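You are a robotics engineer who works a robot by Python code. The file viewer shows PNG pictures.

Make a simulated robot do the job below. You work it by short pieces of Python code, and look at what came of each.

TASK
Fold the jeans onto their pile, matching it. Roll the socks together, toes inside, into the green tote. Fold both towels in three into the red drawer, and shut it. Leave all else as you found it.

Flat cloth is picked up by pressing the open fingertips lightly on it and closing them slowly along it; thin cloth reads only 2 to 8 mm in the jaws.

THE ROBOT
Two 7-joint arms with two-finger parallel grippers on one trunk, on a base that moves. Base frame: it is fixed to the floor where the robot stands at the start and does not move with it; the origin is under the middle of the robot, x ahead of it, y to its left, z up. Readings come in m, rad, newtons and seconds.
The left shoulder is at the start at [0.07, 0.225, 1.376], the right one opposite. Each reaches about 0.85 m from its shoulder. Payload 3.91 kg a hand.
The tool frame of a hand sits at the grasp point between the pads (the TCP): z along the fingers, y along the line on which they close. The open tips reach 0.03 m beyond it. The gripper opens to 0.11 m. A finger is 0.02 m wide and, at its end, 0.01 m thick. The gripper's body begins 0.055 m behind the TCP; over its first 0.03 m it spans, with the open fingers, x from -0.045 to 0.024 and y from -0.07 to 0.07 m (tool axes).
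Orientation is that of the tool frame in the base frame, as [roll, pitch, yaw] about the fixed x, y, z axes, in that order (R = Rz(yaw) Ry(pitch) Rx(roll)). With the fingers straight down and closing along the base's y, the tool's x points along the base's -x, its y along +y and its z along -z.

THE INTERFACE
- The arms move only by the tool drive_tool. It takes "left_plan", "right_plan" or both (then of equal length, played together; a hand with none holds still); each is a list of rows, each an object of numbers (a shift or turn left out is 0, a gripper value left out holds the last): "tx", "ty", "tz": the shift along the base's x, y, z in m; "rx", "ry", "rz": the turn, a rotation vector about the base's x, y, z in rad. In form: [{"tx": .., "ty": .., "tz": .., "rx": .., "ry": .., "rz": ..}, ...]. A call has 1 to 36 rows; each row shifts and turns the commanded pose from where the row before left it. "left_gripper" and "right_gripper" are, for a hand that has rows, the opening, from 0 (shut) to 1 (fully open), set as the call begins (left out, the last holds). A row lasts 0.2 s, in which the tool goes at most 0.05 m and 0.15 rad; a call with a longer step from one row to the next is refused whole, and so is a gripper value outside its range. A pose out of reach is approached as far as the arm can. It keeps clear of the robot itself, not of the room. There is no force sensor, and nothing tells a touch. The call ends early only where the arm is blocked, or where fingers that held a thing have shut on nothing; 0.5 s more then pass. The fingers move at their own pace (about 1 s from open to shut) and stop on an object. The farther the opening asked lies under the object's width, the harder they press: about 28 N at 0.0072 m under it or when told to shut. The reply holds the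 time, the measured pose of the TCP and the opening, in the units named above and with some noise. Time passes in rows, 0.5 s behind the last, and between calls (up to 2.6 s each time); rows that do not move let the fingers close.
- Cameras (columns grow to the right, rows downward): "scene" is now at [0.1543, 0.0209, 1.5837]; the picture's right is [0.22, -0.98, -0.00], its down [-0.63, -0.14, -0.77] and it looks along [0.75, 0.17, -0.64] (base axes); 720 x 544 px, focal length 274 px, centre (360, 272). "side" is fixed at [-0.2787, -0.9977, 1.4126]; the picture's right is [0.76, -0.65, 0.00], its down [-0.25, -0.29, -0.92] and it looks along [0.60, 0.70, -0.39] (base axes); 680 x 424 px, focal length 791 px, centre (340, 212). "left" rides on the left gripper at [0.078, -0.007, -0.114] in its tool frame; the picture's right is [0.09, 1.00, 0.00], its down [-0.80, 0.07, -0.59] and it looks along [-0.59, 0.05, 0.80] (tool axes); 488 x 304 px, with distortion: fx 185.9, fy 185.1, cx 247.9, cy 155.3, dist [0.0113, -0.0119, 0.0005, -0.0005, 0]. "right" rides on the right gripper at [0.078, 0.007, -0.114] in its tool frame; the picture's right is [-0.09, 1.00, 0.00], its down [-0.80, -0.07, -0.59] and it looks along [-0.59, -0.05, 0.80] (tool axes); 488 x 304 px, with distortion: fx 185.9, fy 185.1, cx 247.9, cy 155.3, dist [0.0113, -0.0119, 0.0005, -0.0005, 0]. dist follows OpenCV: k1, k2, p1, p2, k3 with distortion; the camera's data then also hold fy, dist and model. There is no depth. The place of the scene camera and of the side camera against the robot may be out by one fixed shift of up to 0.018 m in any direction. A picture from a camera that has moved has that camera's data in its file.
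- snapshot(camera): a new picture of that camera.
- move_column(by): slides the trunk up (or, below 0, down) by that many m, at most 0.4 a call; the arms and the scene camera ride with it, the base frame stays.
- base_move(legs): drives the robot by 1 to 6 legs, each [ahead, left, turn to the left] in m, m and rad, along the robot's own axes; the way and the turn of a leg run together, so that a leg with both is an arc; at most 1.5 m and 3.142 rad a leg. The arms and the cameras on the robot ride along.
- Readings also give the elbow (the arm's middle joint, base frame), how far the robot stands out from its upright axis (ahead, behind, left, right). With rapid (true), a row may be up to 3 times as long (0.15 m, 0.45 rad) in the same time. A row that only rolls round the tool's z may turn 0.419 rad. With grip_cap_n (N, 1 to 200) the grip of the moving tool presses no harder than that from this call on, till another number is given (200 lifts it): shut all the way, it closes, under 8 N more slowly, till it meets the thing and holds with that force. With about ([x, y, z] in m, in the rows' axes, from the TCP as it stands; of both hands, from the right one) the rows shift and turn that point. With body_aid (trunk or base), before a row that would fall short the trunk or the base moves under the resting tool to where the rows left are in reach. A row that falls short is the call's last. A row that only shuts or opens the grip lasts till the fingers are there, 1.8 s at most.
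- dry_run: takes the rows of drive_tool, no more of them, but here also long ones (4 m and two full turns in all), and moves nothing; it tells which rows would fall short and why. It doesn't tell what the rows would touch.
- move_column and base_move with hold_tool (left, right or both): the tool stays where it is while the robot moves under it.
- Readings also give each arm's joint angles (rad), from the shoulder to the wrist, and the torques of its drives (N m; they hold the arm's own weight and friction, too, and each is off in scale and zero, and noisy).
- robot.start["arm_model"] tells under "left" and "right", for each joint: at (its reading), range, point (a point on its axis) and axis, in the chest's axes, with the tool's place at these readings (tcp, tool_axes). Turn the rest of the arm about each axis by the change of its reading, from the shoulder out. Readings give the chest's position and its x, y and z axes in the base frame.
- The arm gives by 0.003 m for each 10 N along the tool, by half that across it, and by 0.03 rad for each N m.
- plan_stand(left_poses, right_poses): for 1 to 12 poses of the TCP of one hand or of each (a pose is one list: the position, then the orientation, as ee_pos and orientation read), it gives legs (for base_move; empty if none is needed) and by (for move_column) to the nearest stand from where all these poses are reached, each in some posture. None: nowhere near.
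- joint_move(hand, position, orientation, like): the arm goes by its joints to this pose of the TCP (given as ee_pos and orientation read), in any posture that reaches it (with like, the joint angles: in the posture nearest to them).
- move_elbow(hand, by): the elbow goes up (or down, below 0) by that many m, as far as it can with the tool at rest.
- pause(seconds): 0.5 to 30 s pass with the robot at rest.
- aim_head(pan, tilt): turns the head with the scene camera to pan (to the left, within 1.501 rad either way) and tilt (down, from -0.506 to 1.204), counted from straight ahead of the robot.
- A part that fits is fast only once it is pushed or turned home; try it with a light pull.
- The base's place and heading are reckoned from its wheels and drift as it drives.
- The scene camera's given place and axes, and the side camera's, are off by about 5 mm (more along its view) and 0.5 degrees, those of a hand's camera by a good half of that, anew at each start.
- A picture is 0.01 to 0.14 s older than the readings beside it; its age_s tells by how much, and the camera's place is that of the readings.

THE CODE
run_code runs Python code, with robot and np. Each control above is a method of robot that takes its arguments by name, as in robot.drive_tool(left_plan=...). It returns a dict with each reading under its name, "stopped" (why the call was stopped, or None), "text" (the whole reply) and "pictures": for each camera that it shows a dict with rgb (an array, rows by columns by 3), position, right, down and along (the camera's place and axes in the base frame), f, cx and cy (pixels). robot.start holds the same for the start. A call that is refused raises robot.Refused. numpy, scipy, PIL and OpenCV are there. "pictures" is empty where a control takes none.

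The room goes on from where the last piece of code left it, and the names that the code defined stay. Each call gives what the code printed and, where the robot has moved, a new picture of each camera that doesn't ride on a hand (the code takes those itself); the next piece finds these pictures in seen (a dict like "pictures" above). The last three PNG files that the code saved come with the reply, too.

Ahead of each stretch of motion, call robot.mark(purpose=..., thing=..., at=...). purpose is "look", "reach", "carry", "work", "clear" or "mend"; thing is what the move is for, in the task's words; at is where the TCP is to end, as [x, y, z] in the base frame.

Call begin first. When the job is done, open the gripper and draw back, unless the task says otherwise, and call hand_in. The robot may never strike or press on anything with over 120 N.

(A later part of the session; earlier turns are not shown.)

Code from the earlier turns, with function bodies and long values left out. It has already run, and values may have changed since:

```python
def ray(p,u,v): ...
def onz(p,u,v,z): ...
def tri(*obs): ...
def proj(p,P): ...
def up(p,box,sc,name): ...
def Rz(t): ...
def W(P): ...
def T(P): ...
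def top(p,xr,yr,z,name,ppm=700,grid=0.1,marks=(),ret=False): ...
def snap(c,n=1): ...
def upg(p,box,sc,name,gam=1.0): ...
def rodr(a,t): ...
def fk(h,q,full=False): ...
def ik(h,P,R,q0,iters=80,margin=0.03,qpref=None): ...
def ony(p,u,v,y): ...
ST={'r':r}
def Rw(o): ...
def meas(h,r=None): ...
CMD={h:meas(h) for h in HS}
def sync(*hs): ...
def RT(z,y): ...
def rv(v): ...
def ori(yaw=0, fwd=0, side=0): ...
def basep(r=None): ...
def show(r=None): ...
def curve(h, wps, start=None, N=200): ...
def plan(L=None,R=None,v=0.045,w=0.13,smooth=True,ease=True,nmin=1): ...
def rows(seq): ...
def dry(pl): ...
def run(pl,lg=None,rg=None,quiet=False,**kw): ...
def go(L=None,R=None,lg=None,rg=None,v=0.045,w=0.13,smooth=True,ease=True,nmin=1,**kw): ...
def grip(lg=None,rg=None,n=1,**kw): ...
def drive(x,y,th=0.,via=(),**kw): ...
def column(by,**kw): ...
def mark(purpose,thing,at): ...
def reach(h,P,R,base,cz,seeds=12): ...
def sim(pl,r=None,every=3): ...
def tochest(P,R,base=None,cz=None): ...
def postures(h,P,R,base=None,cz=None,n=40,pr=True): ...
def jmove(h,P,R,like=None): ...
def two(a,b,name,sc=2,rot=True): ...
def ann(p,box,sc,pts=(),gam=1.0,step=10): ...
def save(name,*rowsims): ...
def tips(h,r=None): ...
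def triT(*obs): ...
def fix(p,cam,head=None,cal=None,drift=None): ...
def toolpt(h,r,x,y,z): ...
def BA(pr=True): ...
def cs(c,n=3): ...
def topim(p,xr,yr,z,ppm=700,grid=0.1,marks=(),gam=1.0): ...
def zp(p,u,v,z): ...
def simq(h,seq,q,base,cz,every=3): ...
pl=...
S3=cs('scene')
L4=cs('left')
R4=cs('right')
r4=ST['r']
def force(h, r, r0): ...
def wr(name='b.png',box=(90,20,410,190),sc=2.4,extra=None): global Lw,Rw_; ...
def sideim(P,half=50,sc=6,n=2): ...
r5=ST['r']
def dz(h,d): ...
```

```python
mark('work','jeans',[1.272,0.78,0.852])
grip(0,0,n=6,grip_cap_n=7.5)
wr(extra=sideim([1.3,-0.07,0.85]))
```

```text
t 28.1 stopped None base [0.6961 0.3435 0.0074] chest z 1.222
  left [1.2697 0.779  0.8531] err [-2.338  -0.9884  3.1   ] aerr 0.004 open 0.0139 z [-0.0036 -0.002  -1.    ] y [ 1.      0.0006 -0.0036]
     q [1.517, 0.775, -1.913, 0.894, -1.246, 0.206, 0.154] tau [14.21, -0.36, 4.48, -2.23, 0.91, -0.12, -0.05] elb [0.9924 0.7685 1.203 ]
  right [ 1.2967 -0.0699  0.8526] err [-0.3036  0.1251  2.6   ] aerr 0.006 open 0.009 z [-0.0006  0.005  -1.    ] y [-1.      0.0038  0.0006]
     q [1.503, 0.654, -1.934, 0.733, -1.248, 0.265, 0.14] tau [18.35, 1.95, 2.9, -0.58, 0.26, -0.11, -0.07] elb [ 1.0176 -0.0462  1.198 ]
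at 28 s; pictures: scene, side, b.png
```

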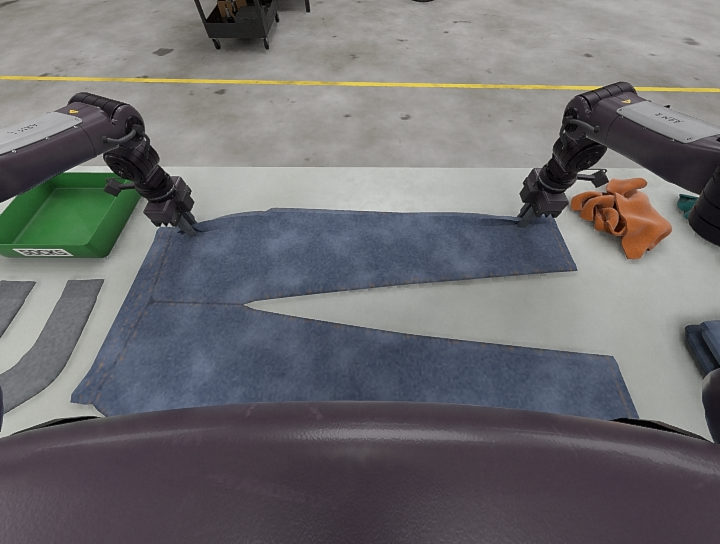

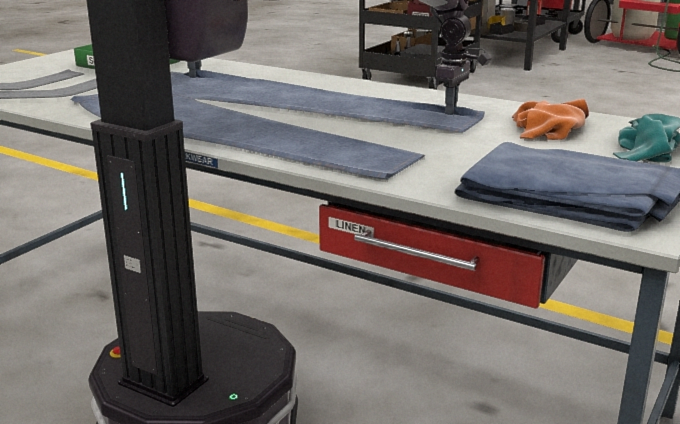

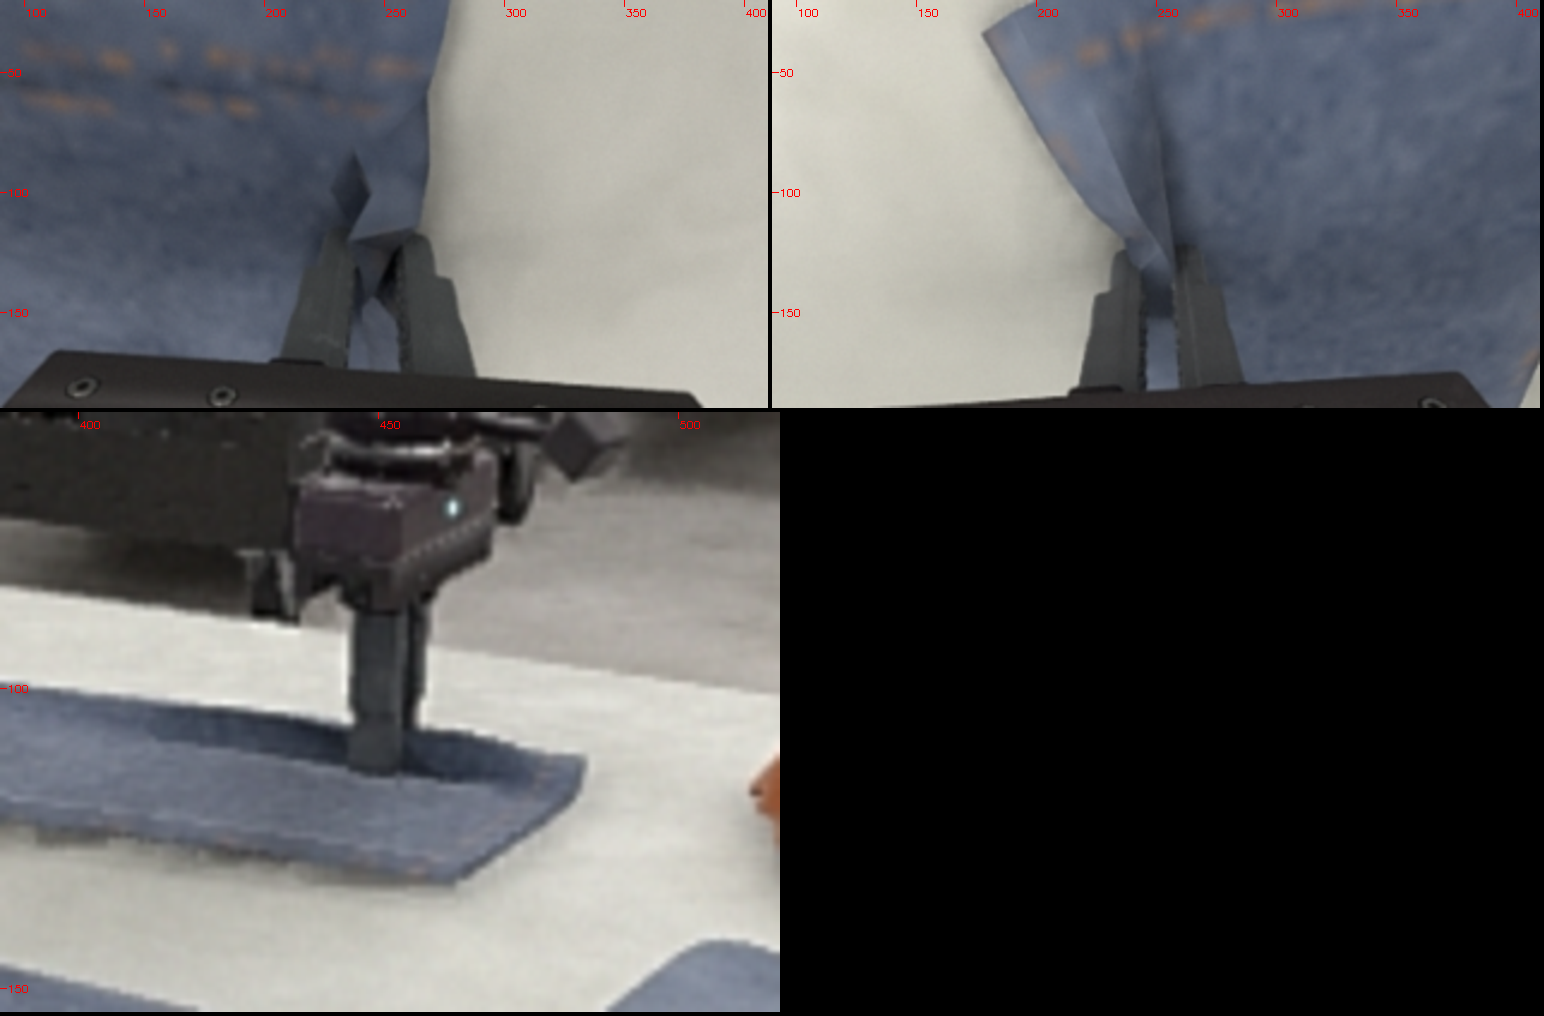

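```python
grip(0,0,n=1,grip_cap_n=200)
S5=cs('scene')
save('a.png',topim(S5,(0.8,1.45),(-0.35,1.05),0.827,1080,0.05))
wr()
```

```text
t 29.1 stopped None base [0.6961 0.3434 0.0074] chest z 1.222
  left [1.2696 0.7786 0.8543] err [-2.365  -1.3999  4.3   ] aerr 0.006 open 0.0059 z [ 0.0036 -0.004  -1.    ] y [ 1.     -0.0034  0.0036]
     q [1.52, 0.787, -1.909, 0.909, -1.241, 0.201, 0.155] tau [13.0, 0.9, 4.11, -2.09, 0.75, -0.39, -0.01] elb [0.9898 0.7703 1.204 ]
  right [ 1.2974 -0.0696  0.8528] err [0.4205 0.4178 2.8   ] aerr 0.006 open 0.0044 z [-0.0016  0.004  -1.    ] y [-1.      0.0038  0.0016]
     q [1.503, 0.649, -1.937, 0.728, -1.25, 0.265, 0.138] tau [17.6, 1.49, 2.57, -1.07, -0.09, -0.12, -0.11] elb [ 1.0179 -0.0453  1.198 ]
at 29 s; pictures: scene, side, a.png, b.png
```

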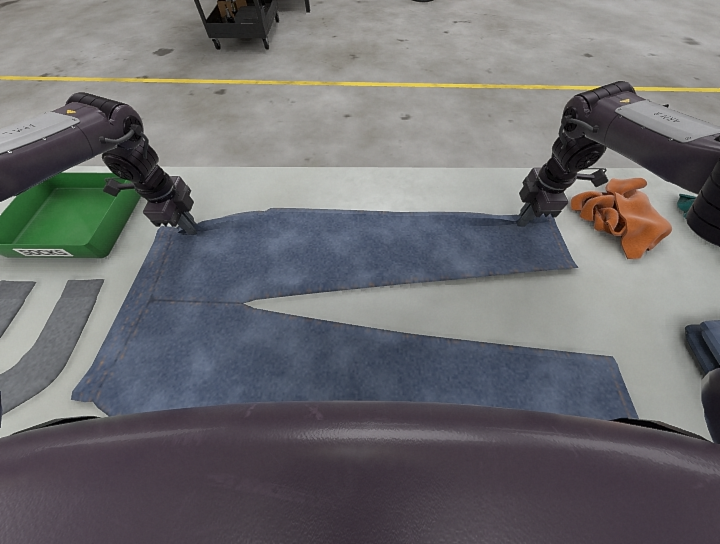

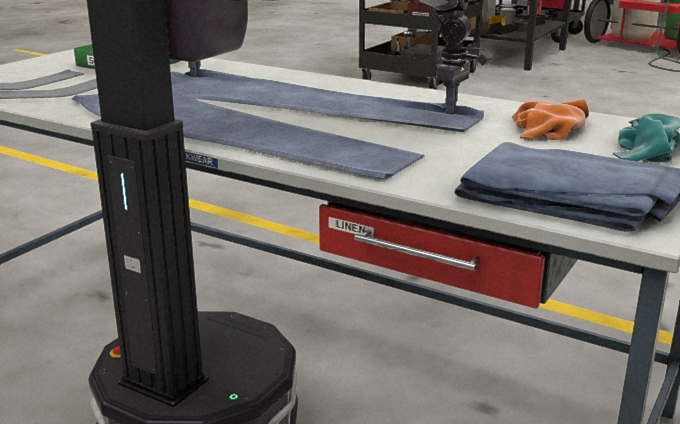

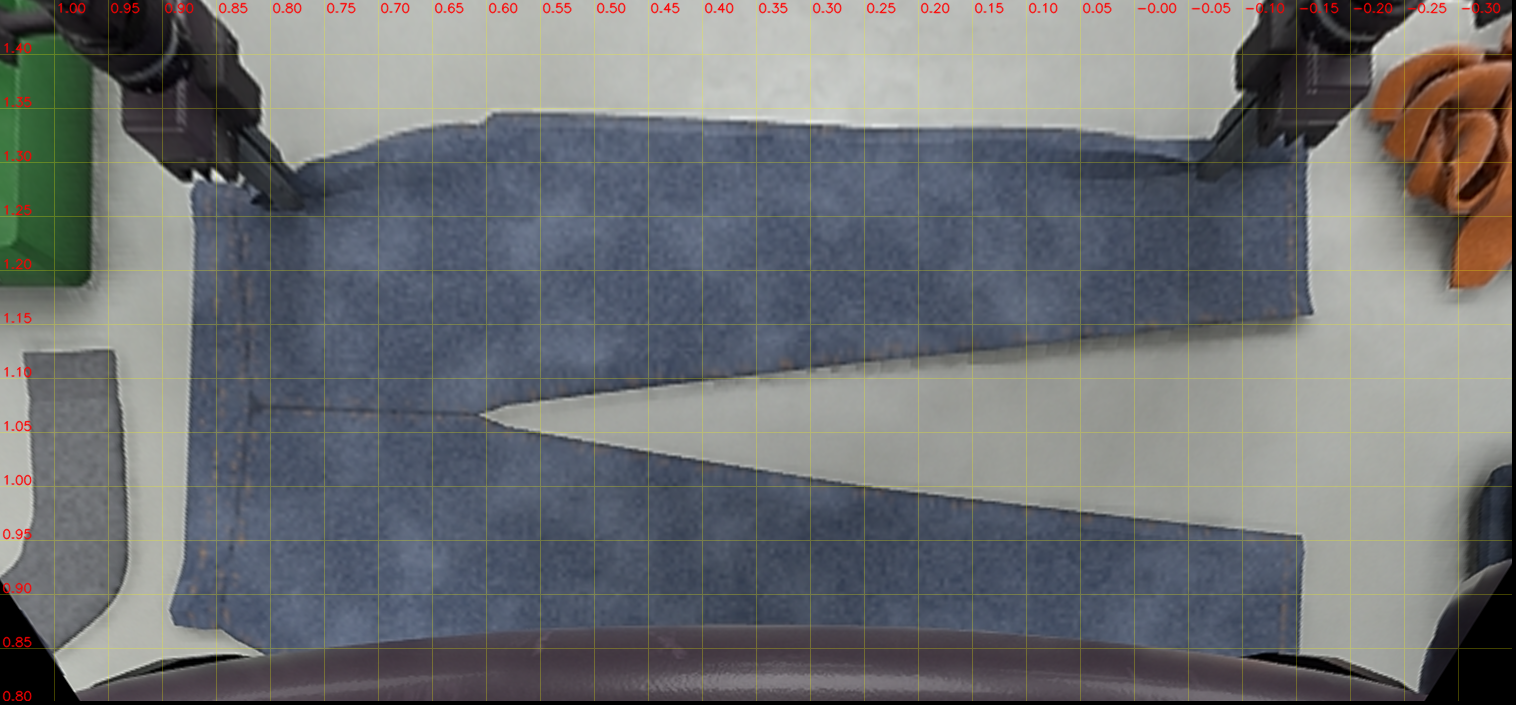

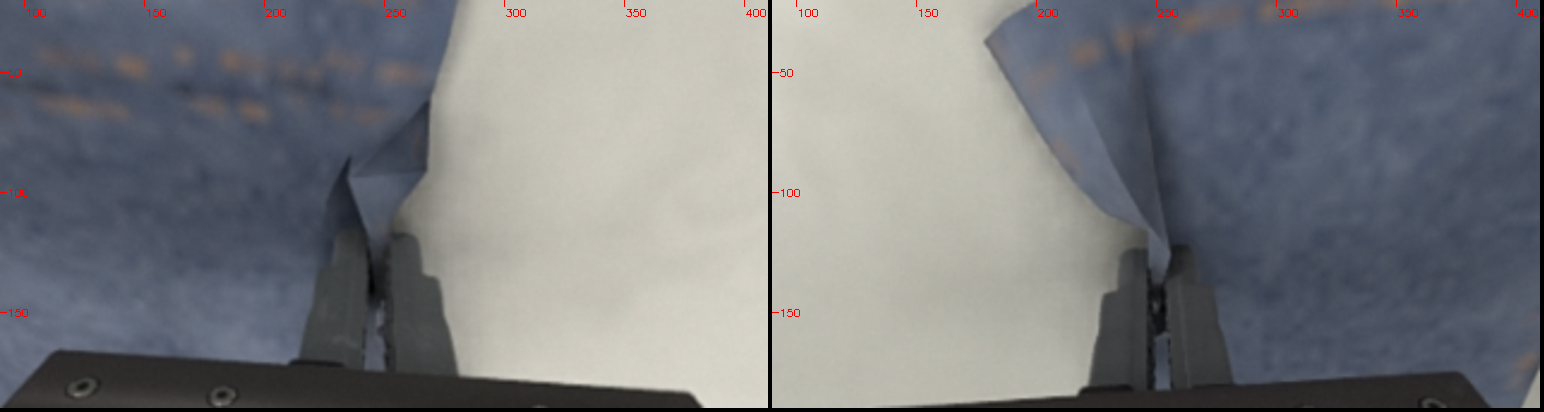

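```python
def tp(P,R): return (np.array(P,float)-0.03*R[:,2],R)
def tiltx(a,R): return rv([0,-a,0])@R
def tilty(a,R): return rv([a,0,0])@R   # fingers lean toward +y
RL0=ori(-90);RR0=ori(90)
L=[];Rr=[]
for a,t in((18,3),(36,8),(52,15)):
    c,sn=np.cos(np.radians(a)),np.sin(np.radians(a))
    L.append(tp([1.072+0.192*c,0.78,0.826+0.19*sn],tiltx(t,RL0)))
    Rr.append(tp([1.046+0.24*c,-0.07,0.826+0.228*sn],tiltx(t,RR0)))
pl=plan(L,Rr,v=0.025);d=dry(pl)
mark('work','jeans',L[-1][0])
if 'every row' in d['text']: run(pl)
wr()
```

```text
DRY 11 rows: every row is in reach
t 31.7 stopped None base [0.6961 0.3435 0.0074] chest z 1.2211
  left [1.1799 0.7794 1.0038] err [-2.567  -0.6282 -0.8998] aerr 0.004 open 0.0035 z [ 0.2577  0.0011 -0.9662] y [ 0.9662 -0.0038  0.2577]
     q [1.986, 1.389, -1.911, 1.766, -1.379, -0.01, 0.367] tau [11.17, -4.76, 9.04, -2.27, 0.45, -0.57, -0.06] elb [0.8345 0.8622 1.245 ]
  right [ 1.1856 -0.0688  1.0337] err [-0.3761  1.2287 -0.9442] aerr 0.006 open 0.0044 z [ 0.2605  0.0057 -0.9654] y [-0.9655 -0.0018 -0.2605]
     q [2.117, 1.347, -1.974, 1.787, -1.429, 0.037, 0.433] tau [13.41, -4.39, 8.31, -1.06, 0.09, -0.61, -0.06] elb [ 0.8453 -0.1674  1.259 ]
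at 32 s; pictures: scene, side, b.png
```

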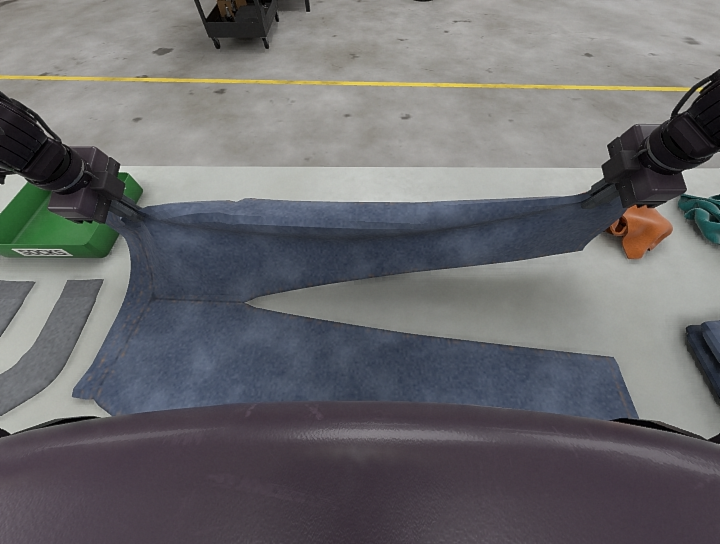

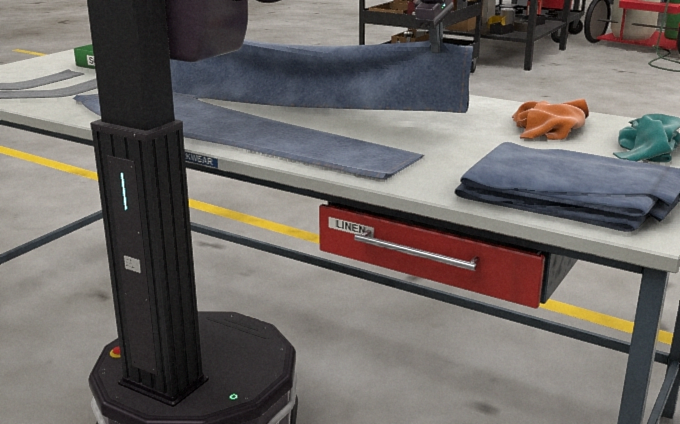

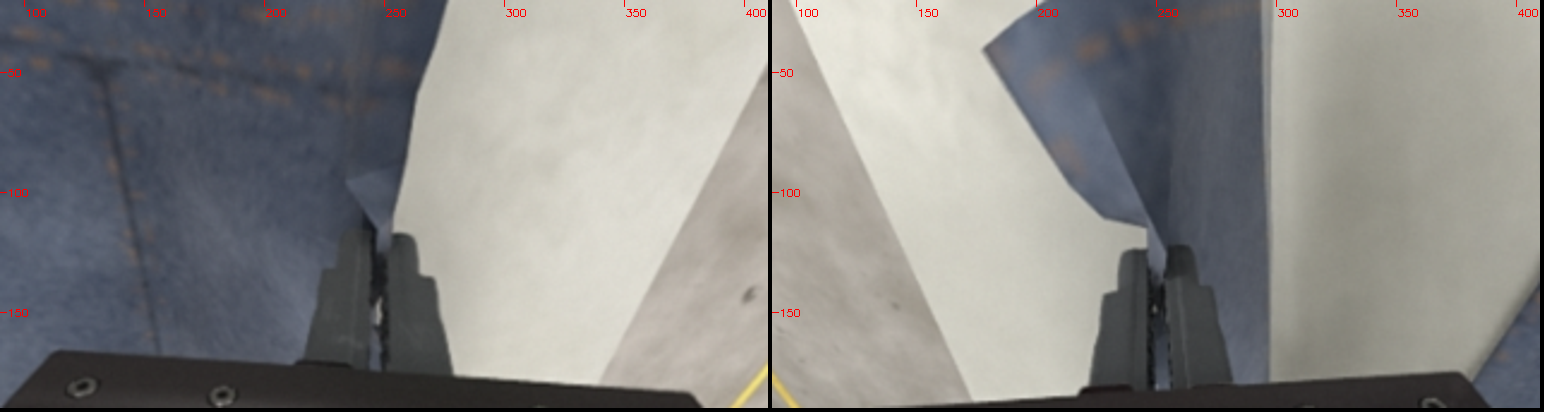

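```python
mark('work','jeans',[0.96,0.78,1.0])
drive(0.476,0.345,0.)
S6=cs('scene');D6=cs('side')
save('a.png',topim(S6,(0.68,1.4),(-0.35,1.05),0.83,1080,0.05))
save('c.png',ann(D6,(60,20,480,200),3.6,step=50))
wr()
```

```text
t 34.5 stopped None base [ 0.4762  0.3458 -0.0016] chest z 1.2212
  left [0.9651 0.778  1.0042] err [0. 0. 0.] aerr 0.000 open 0.0035 z [ 0.2586 -0.0008 -0.966 ] y [ 0.9659 -0.0106  0.2586]
     q [1.986, 1.388, -1.909, 1.766, -1.379, -0.01, 0.367] tau [10.29, -5.19, 8.79, -2.56, 0.43, -0.53, -0.1] elb [0.6207 0.8636 1.245 ]
  right [ 0.9639 -0.0703  1.0339] err [0. 0. 0.] aerr 0.000 open 0.0044 z [ 0.2606  0.0036 -0.9654] y [-0.9654  0.006  -0.2605]
     q [2.117, 1.346, -1.974, 1.787, -1.429, 0.038, 0.433] tau [12.49, -4.84, 7.93, -1.18, 0.22, -0.59, -0.11] elb [ 0.623  -0.1664  1.259 ]
at 36 s; pictures: scene, side, a.png, c.png, b.png
```

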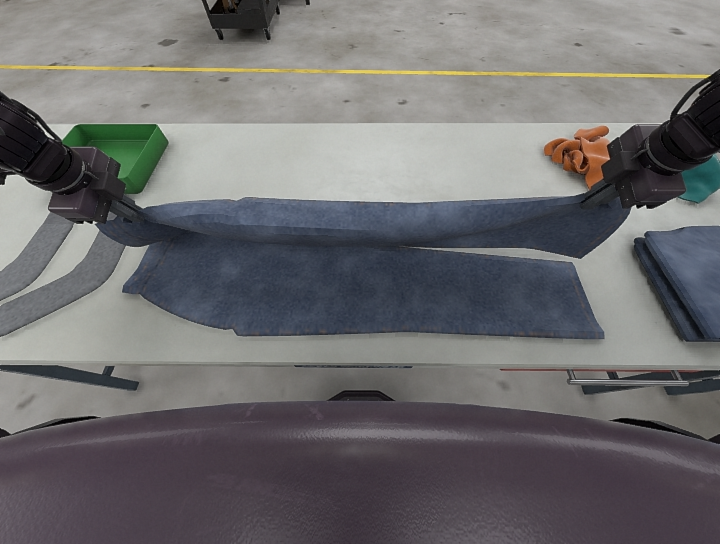

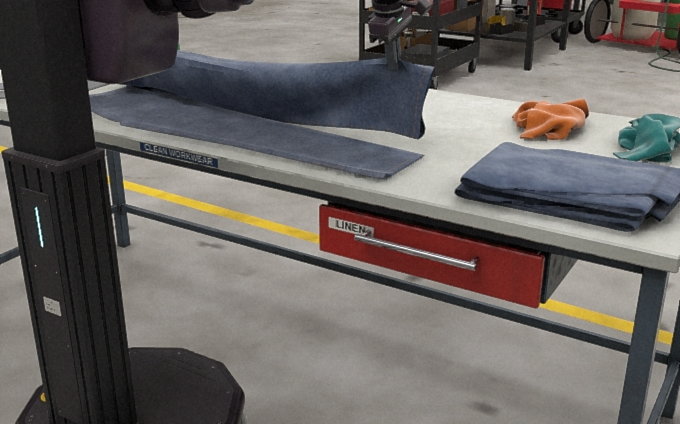

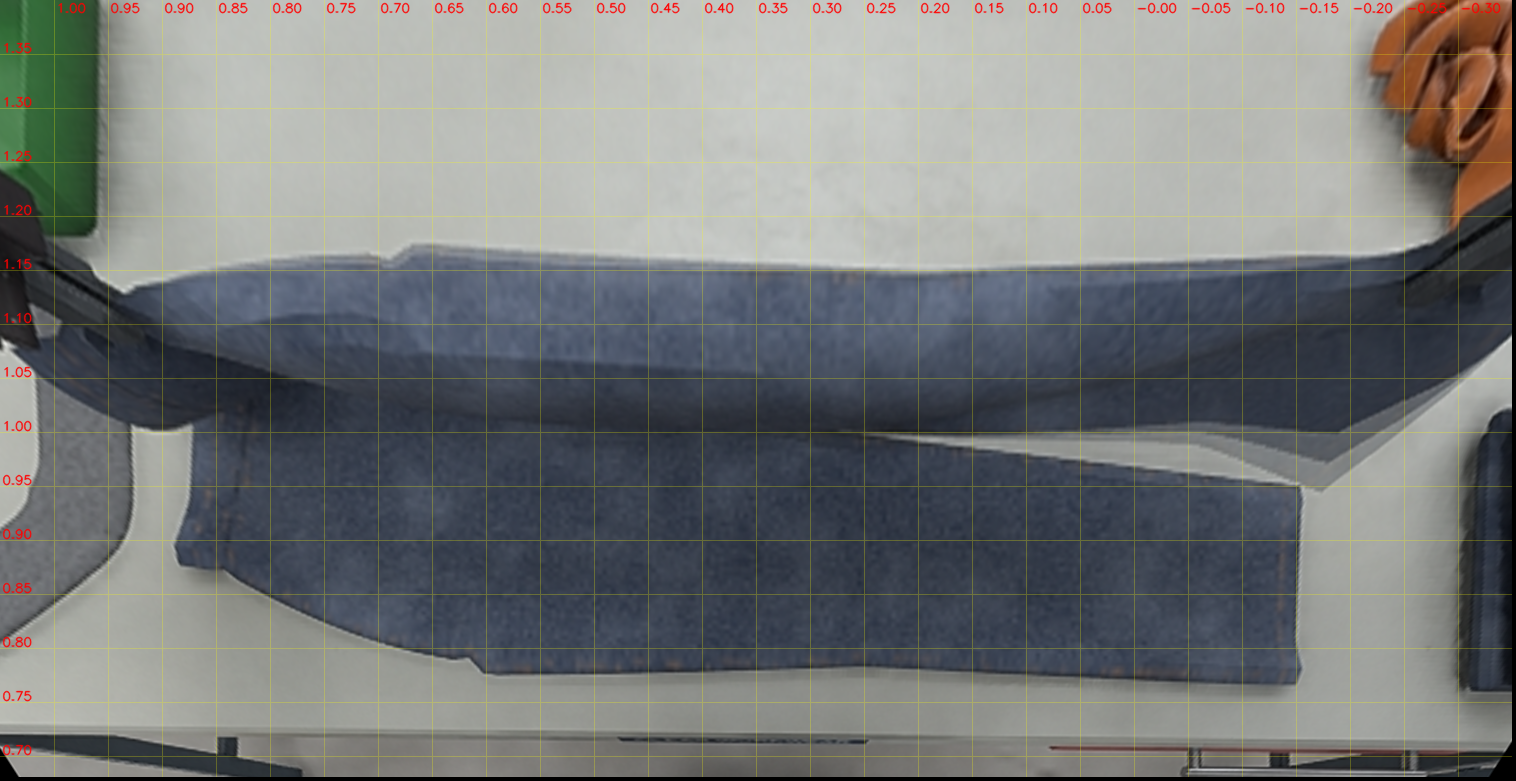

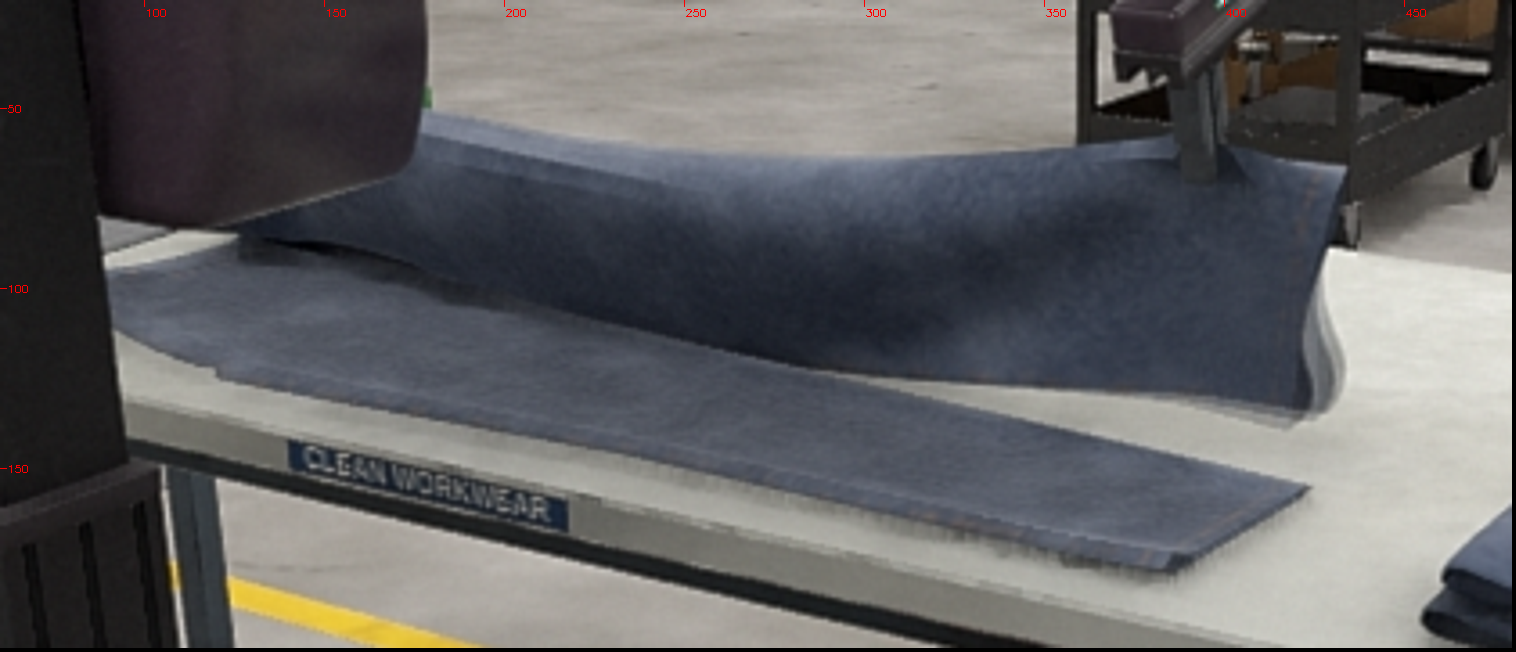

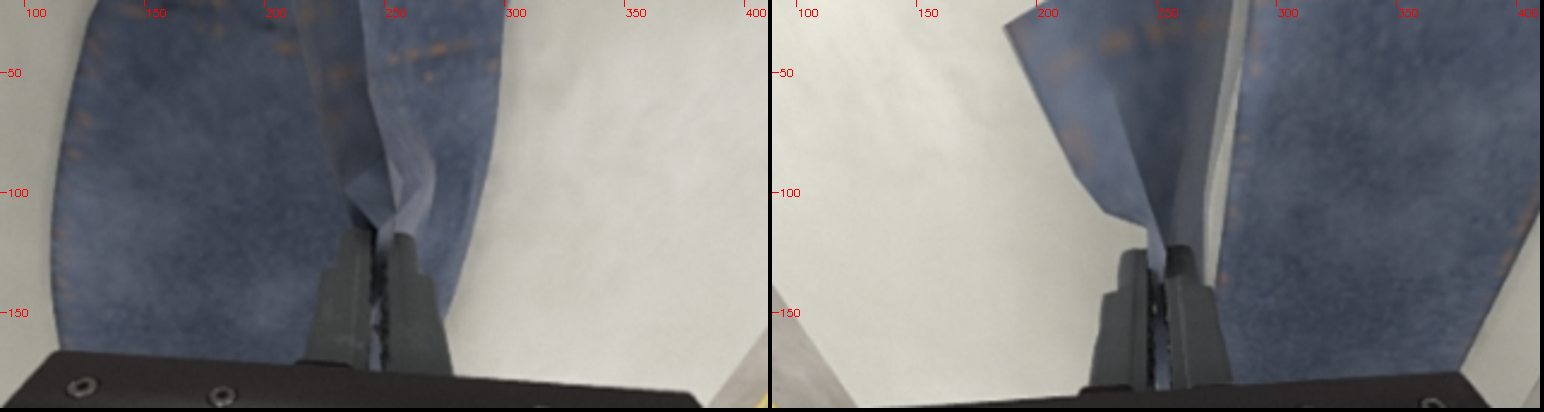

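```python
L=[tp([0.955,0.779,0.965],tiltx(24,RL0)),tp([0.92,0.78,0.93],tiltx(34,RL0)),tp([0.893,0.78,0.89],tiltx(42,RL0)),tp([0.883,0.78,0.862],tiltx(46,RL0))]
Rr=[tp([0.945,-0.07,0.975],tiltx(24,RR0)),tp([0.885,-0.07,0.945],tiltx(34,RR0)),tp([0.838,-0.07,0.895],tiltx(42,RR0)),tp([0.822,-0.07,0.862],tiltx(46,RR0))]
pl=plan(L,Rr,v=0.02,w=0.08);d=dry(pl)
mark('work','jeans',L[-1][0])
if 'every row' in d['text']:
    run(pl)
    S6=cs('scene');D6=cs('side')
    save('a.png',topim(S6,(0.68,1.2),(-0.35,1.05),0.835,1080,0.05))
    save('c.png',ann(D6,(60,50,480,220),3.6,step=50))
    wr()
```

```text
DRY 14 rows: every row is in reach
t 42.3 stopped None base [ 0.4762  0.3459 -0.0016] chest z 1.2209
  left [0.861  0.7796 0.8828] err [-0.4197 -0.3518 -0.0398] aerr 0.002 open 0.0035 z [ 0.7192 -0.0024 -0.6948] y [0.6948 0.0005 0.7192]
     q [1.751, 2.122, -2.318, 2.194, -0.272, -0.291, -0.293] tau [1.8, -2.47, 7.24, 2.07, 1.64, -0.13, -0.05] elb [0.4113 0.8363 1.182 ]
  right [ 0.8002 -0.0684  0.8843] err [-0.2477  1.5545  1.4602] aerr 0.004 open 0.0042 z [ 0.7192  0.0037 -0.6948] y [-0.6948  0.0006 -0.7192]
     q [1.688, 2.361, -2.328, 2.325, -0.271, -0.253, -0.459] tau [-1.96, 0.51, 5.91, 3.31, 1.64, -0.23, -0.1] elb [ 0.3467 -0.0977  1.184 ]
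at 43 s; pictures: scene, side, a.png, c.png, b.png
```

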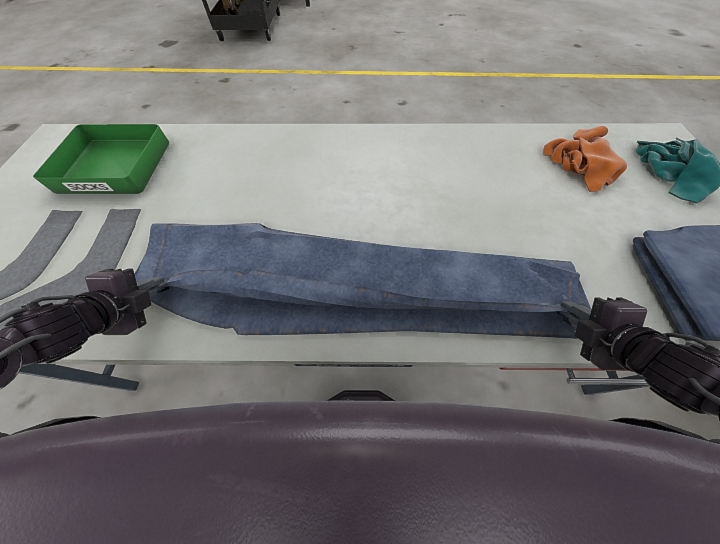

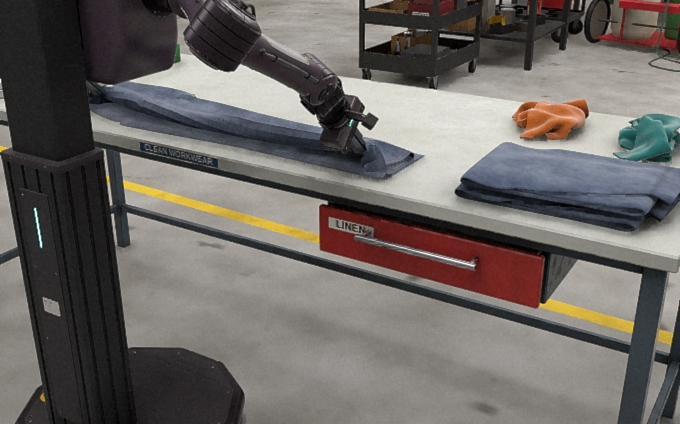

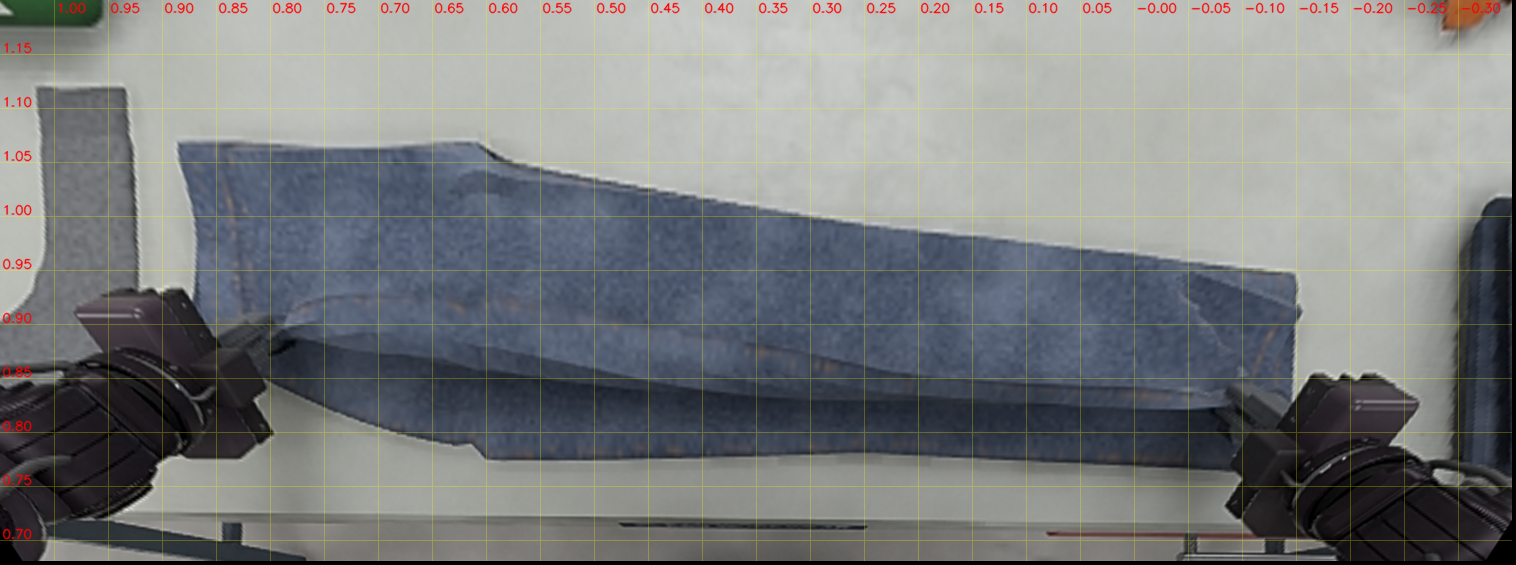

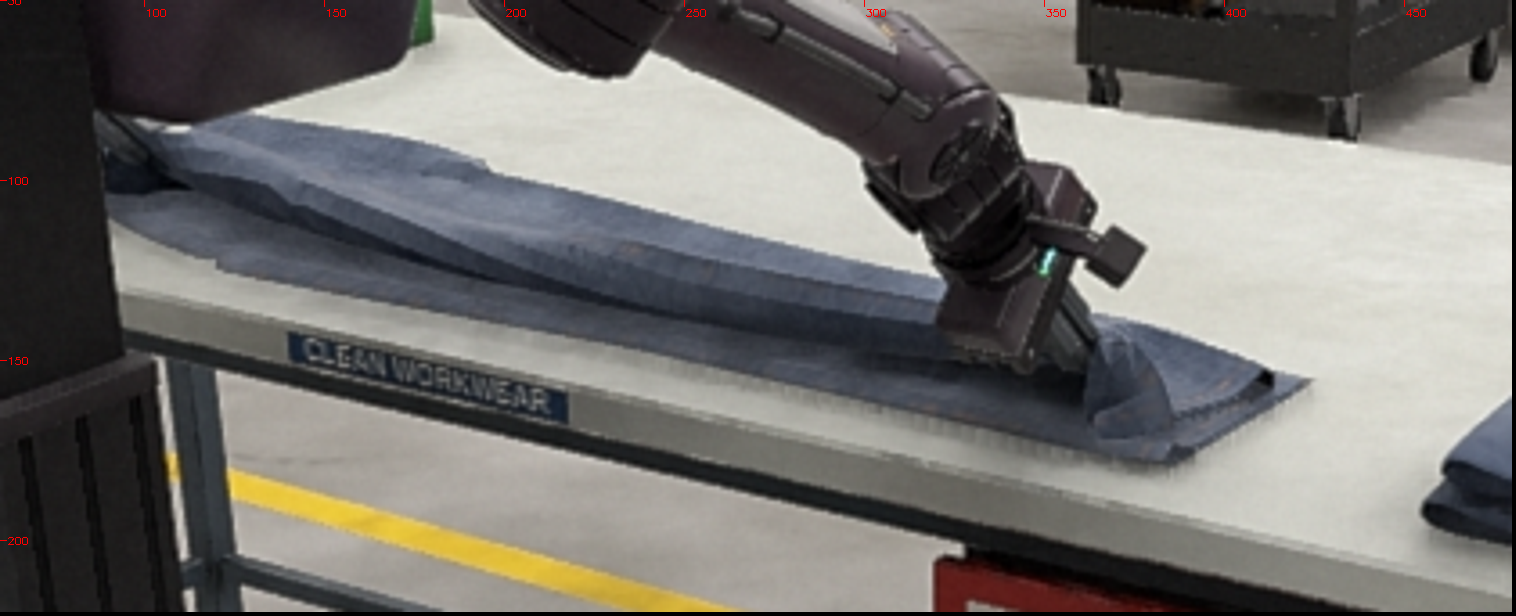

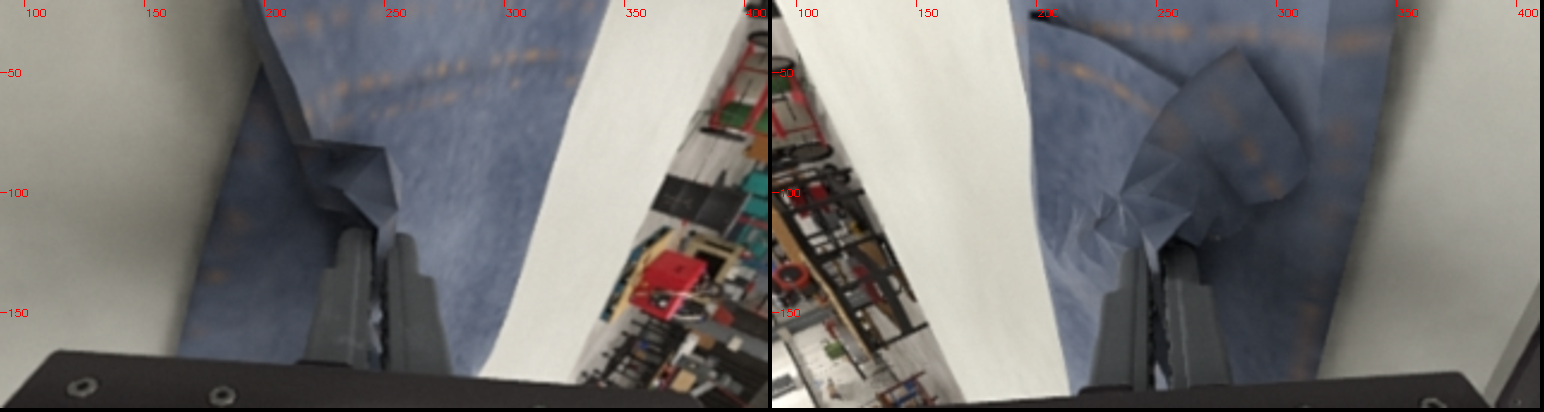

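```python
mark('clear','jeans',[0.80,0.80,0.98])
grip(0.022,0.022,n=1,quiet=True)
pl=plan([tp([0.85,0.78,0.875],tiltx(46,RL0)),tp([0.83,0.80,0.95],tiltx(35,RL0))],[tp([0.795,-0.07,0.877],tiltx(44,RR0)),tp([0.80,-0.10,0.96],tiltx(30,RR0))],v=0.03,w=0.1);d=dry(pl)
if 'every row' in d['text']:
    run(pl)
    S6=cs('scene');D6=cs('side')
    save('a.png',topim(S6,(0.68,1.2),(-0.35,1.05),0.835,1080,0.05))
    save('c.png',ann(D6,(60,50,480,220),3.6,step=50))
    wr()
```

```text
DRY 6 rows: every row is in reach
t 46.4 stopped None base [ 0.4762  0.3459 -0.0016] chest z 1.2208
  left [0.8131 0.8    0.9753] err [ 0.3228 -0.0442  0.7254] aerr 0.000 open 0.0216 z [ 0.5734 -0.0002 -0.8193] y [ 0.8193 -0.0003  0.5734]
     q [1.613, 2.262, -1.712, 2.349, -0.897, -0.131, 0.021] tau [-0.76, -0.16, 7.04, 0.75, 1.11, 0.09, -0.06] elb [0.3758 0.8173 1.211 ]
  right [ 0.7854 -0.1003  0.9866] err [ 0.4414 -0.2658  0.6192] aerr 0.003 open 0.0222 z [ 0.5     0.0027 -0.866 ] y [-0.866   0.0013 -0.5   ]
     q [1.421, 2.281, -1.522, 2.4, -0.932, -0.04, 0.113] tau [-0.75, 3.24, 6.03, 0.69, 0.98, -0.11, -0.14] elb [ 0.3688 -0.1173  1.249 ]
at 46 s; pictures: scene, side, a.png, c.png, b.png
```

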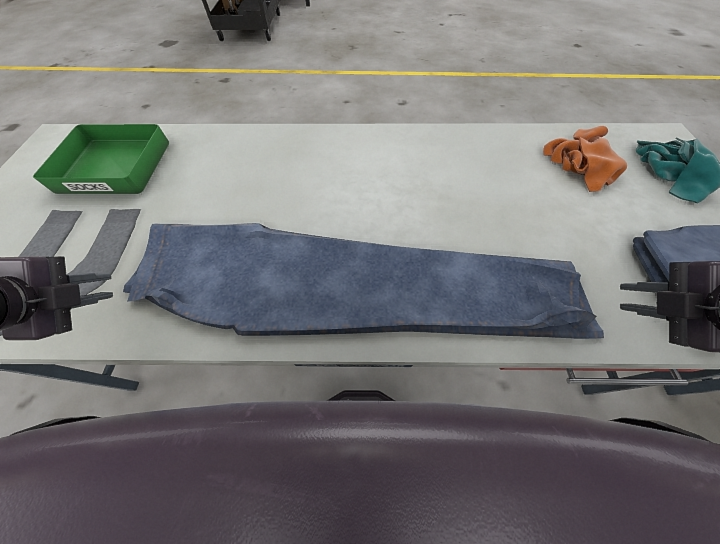

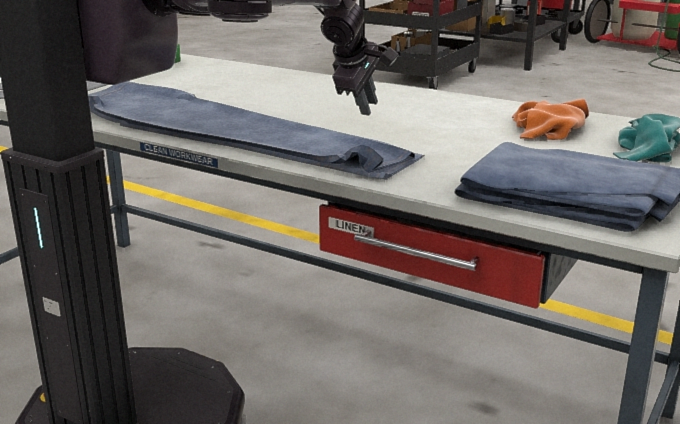

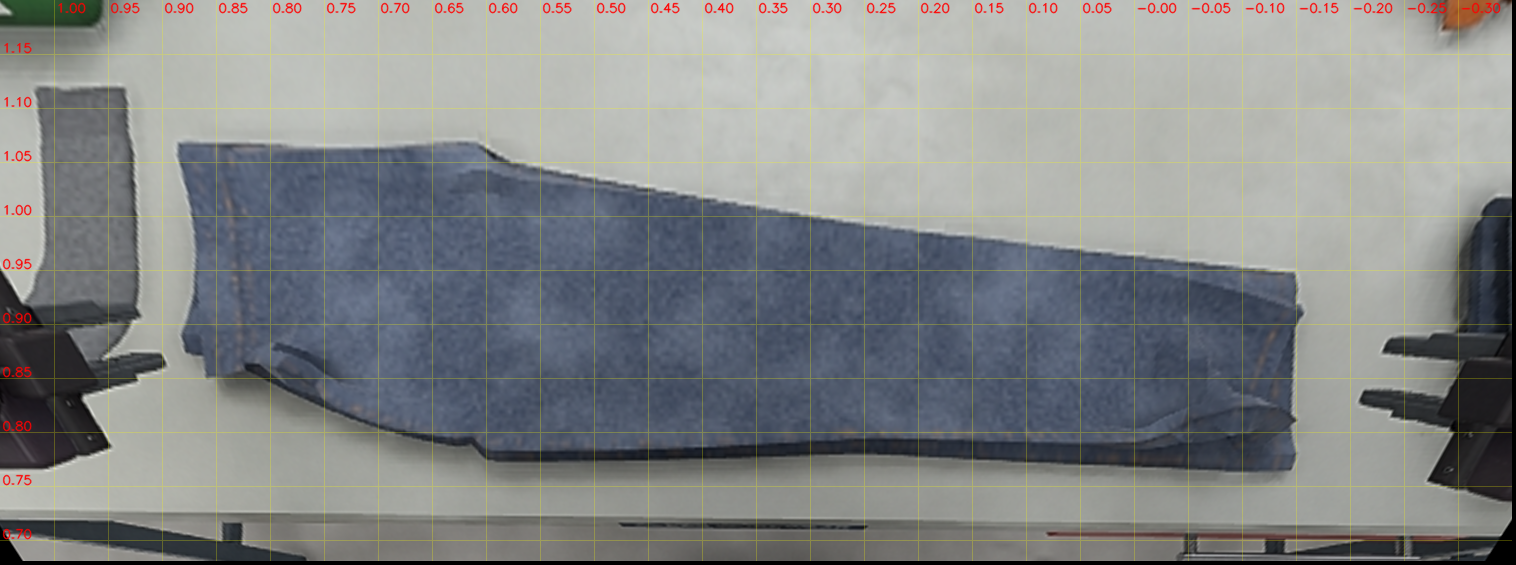

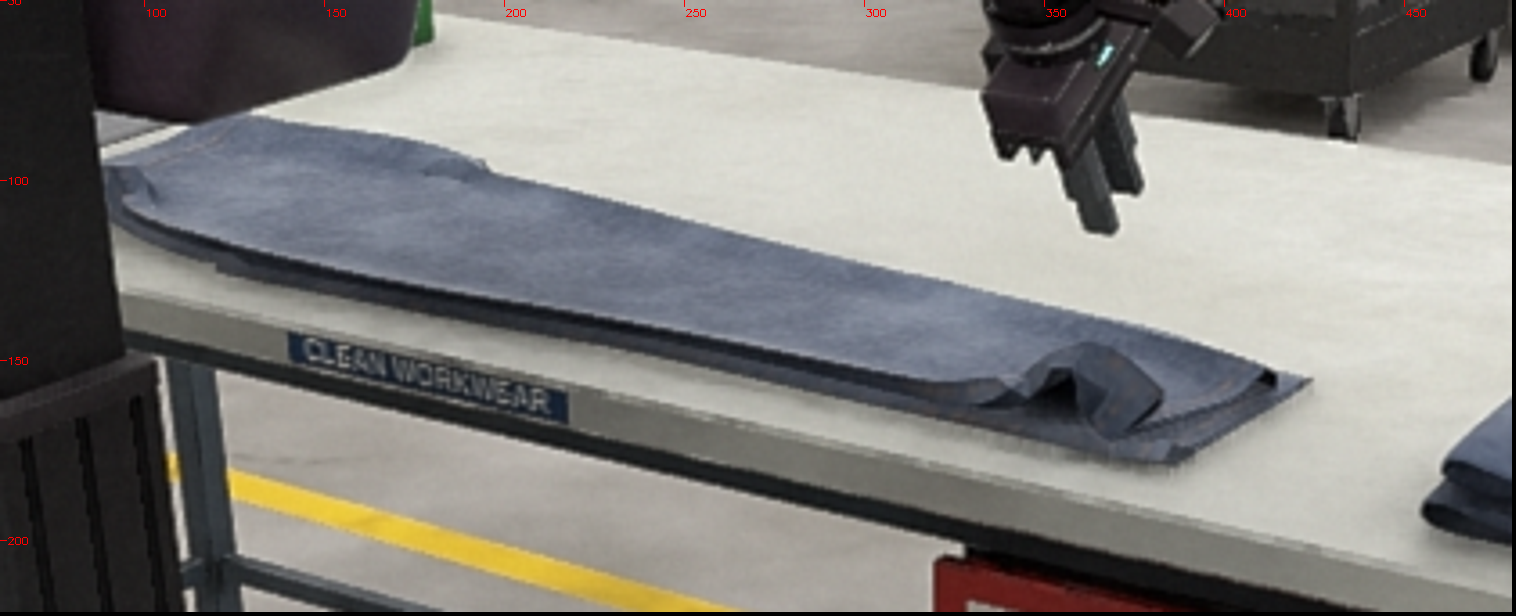

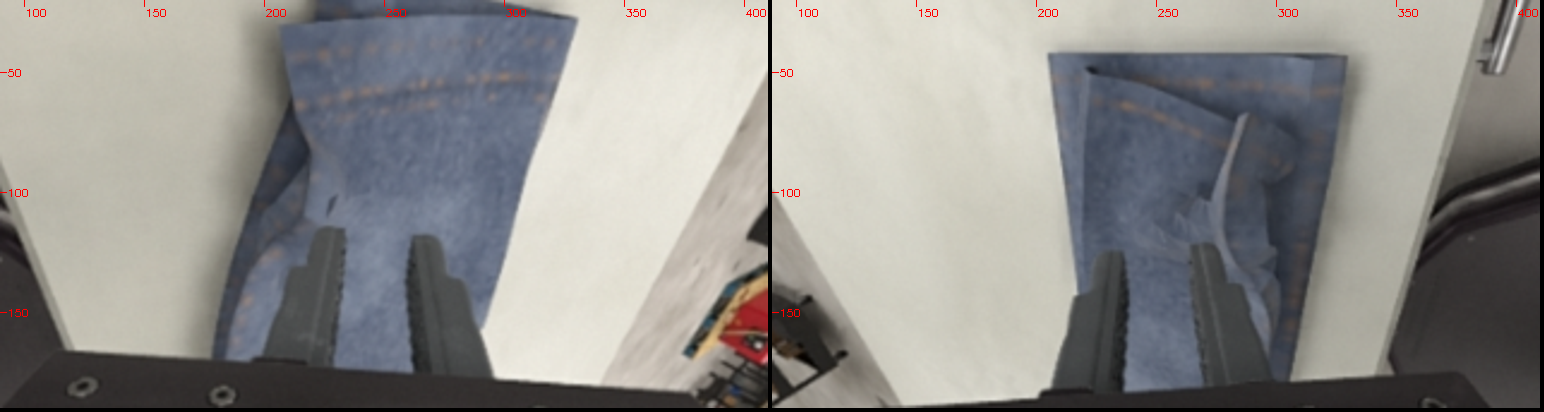

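```python
R7=cs('right',6);S7=cs('scene',6);D7=cs('side',6);L7=cs('left',4)
save('a.png',[ann(R7,(190,30,340,170),5.5,gam=0.7,step=20),ann(S7,(510,250,620,350),7,gam=0.7,step=20)])
save('b.png',[ann(D7,(325,125,435,190),9,gam=0.65,step=20),ann(L7,(180,40,280,160),5,gam=0.7,step=20)])
```

```text
at 46 s; pictures: a.png, b.png
```

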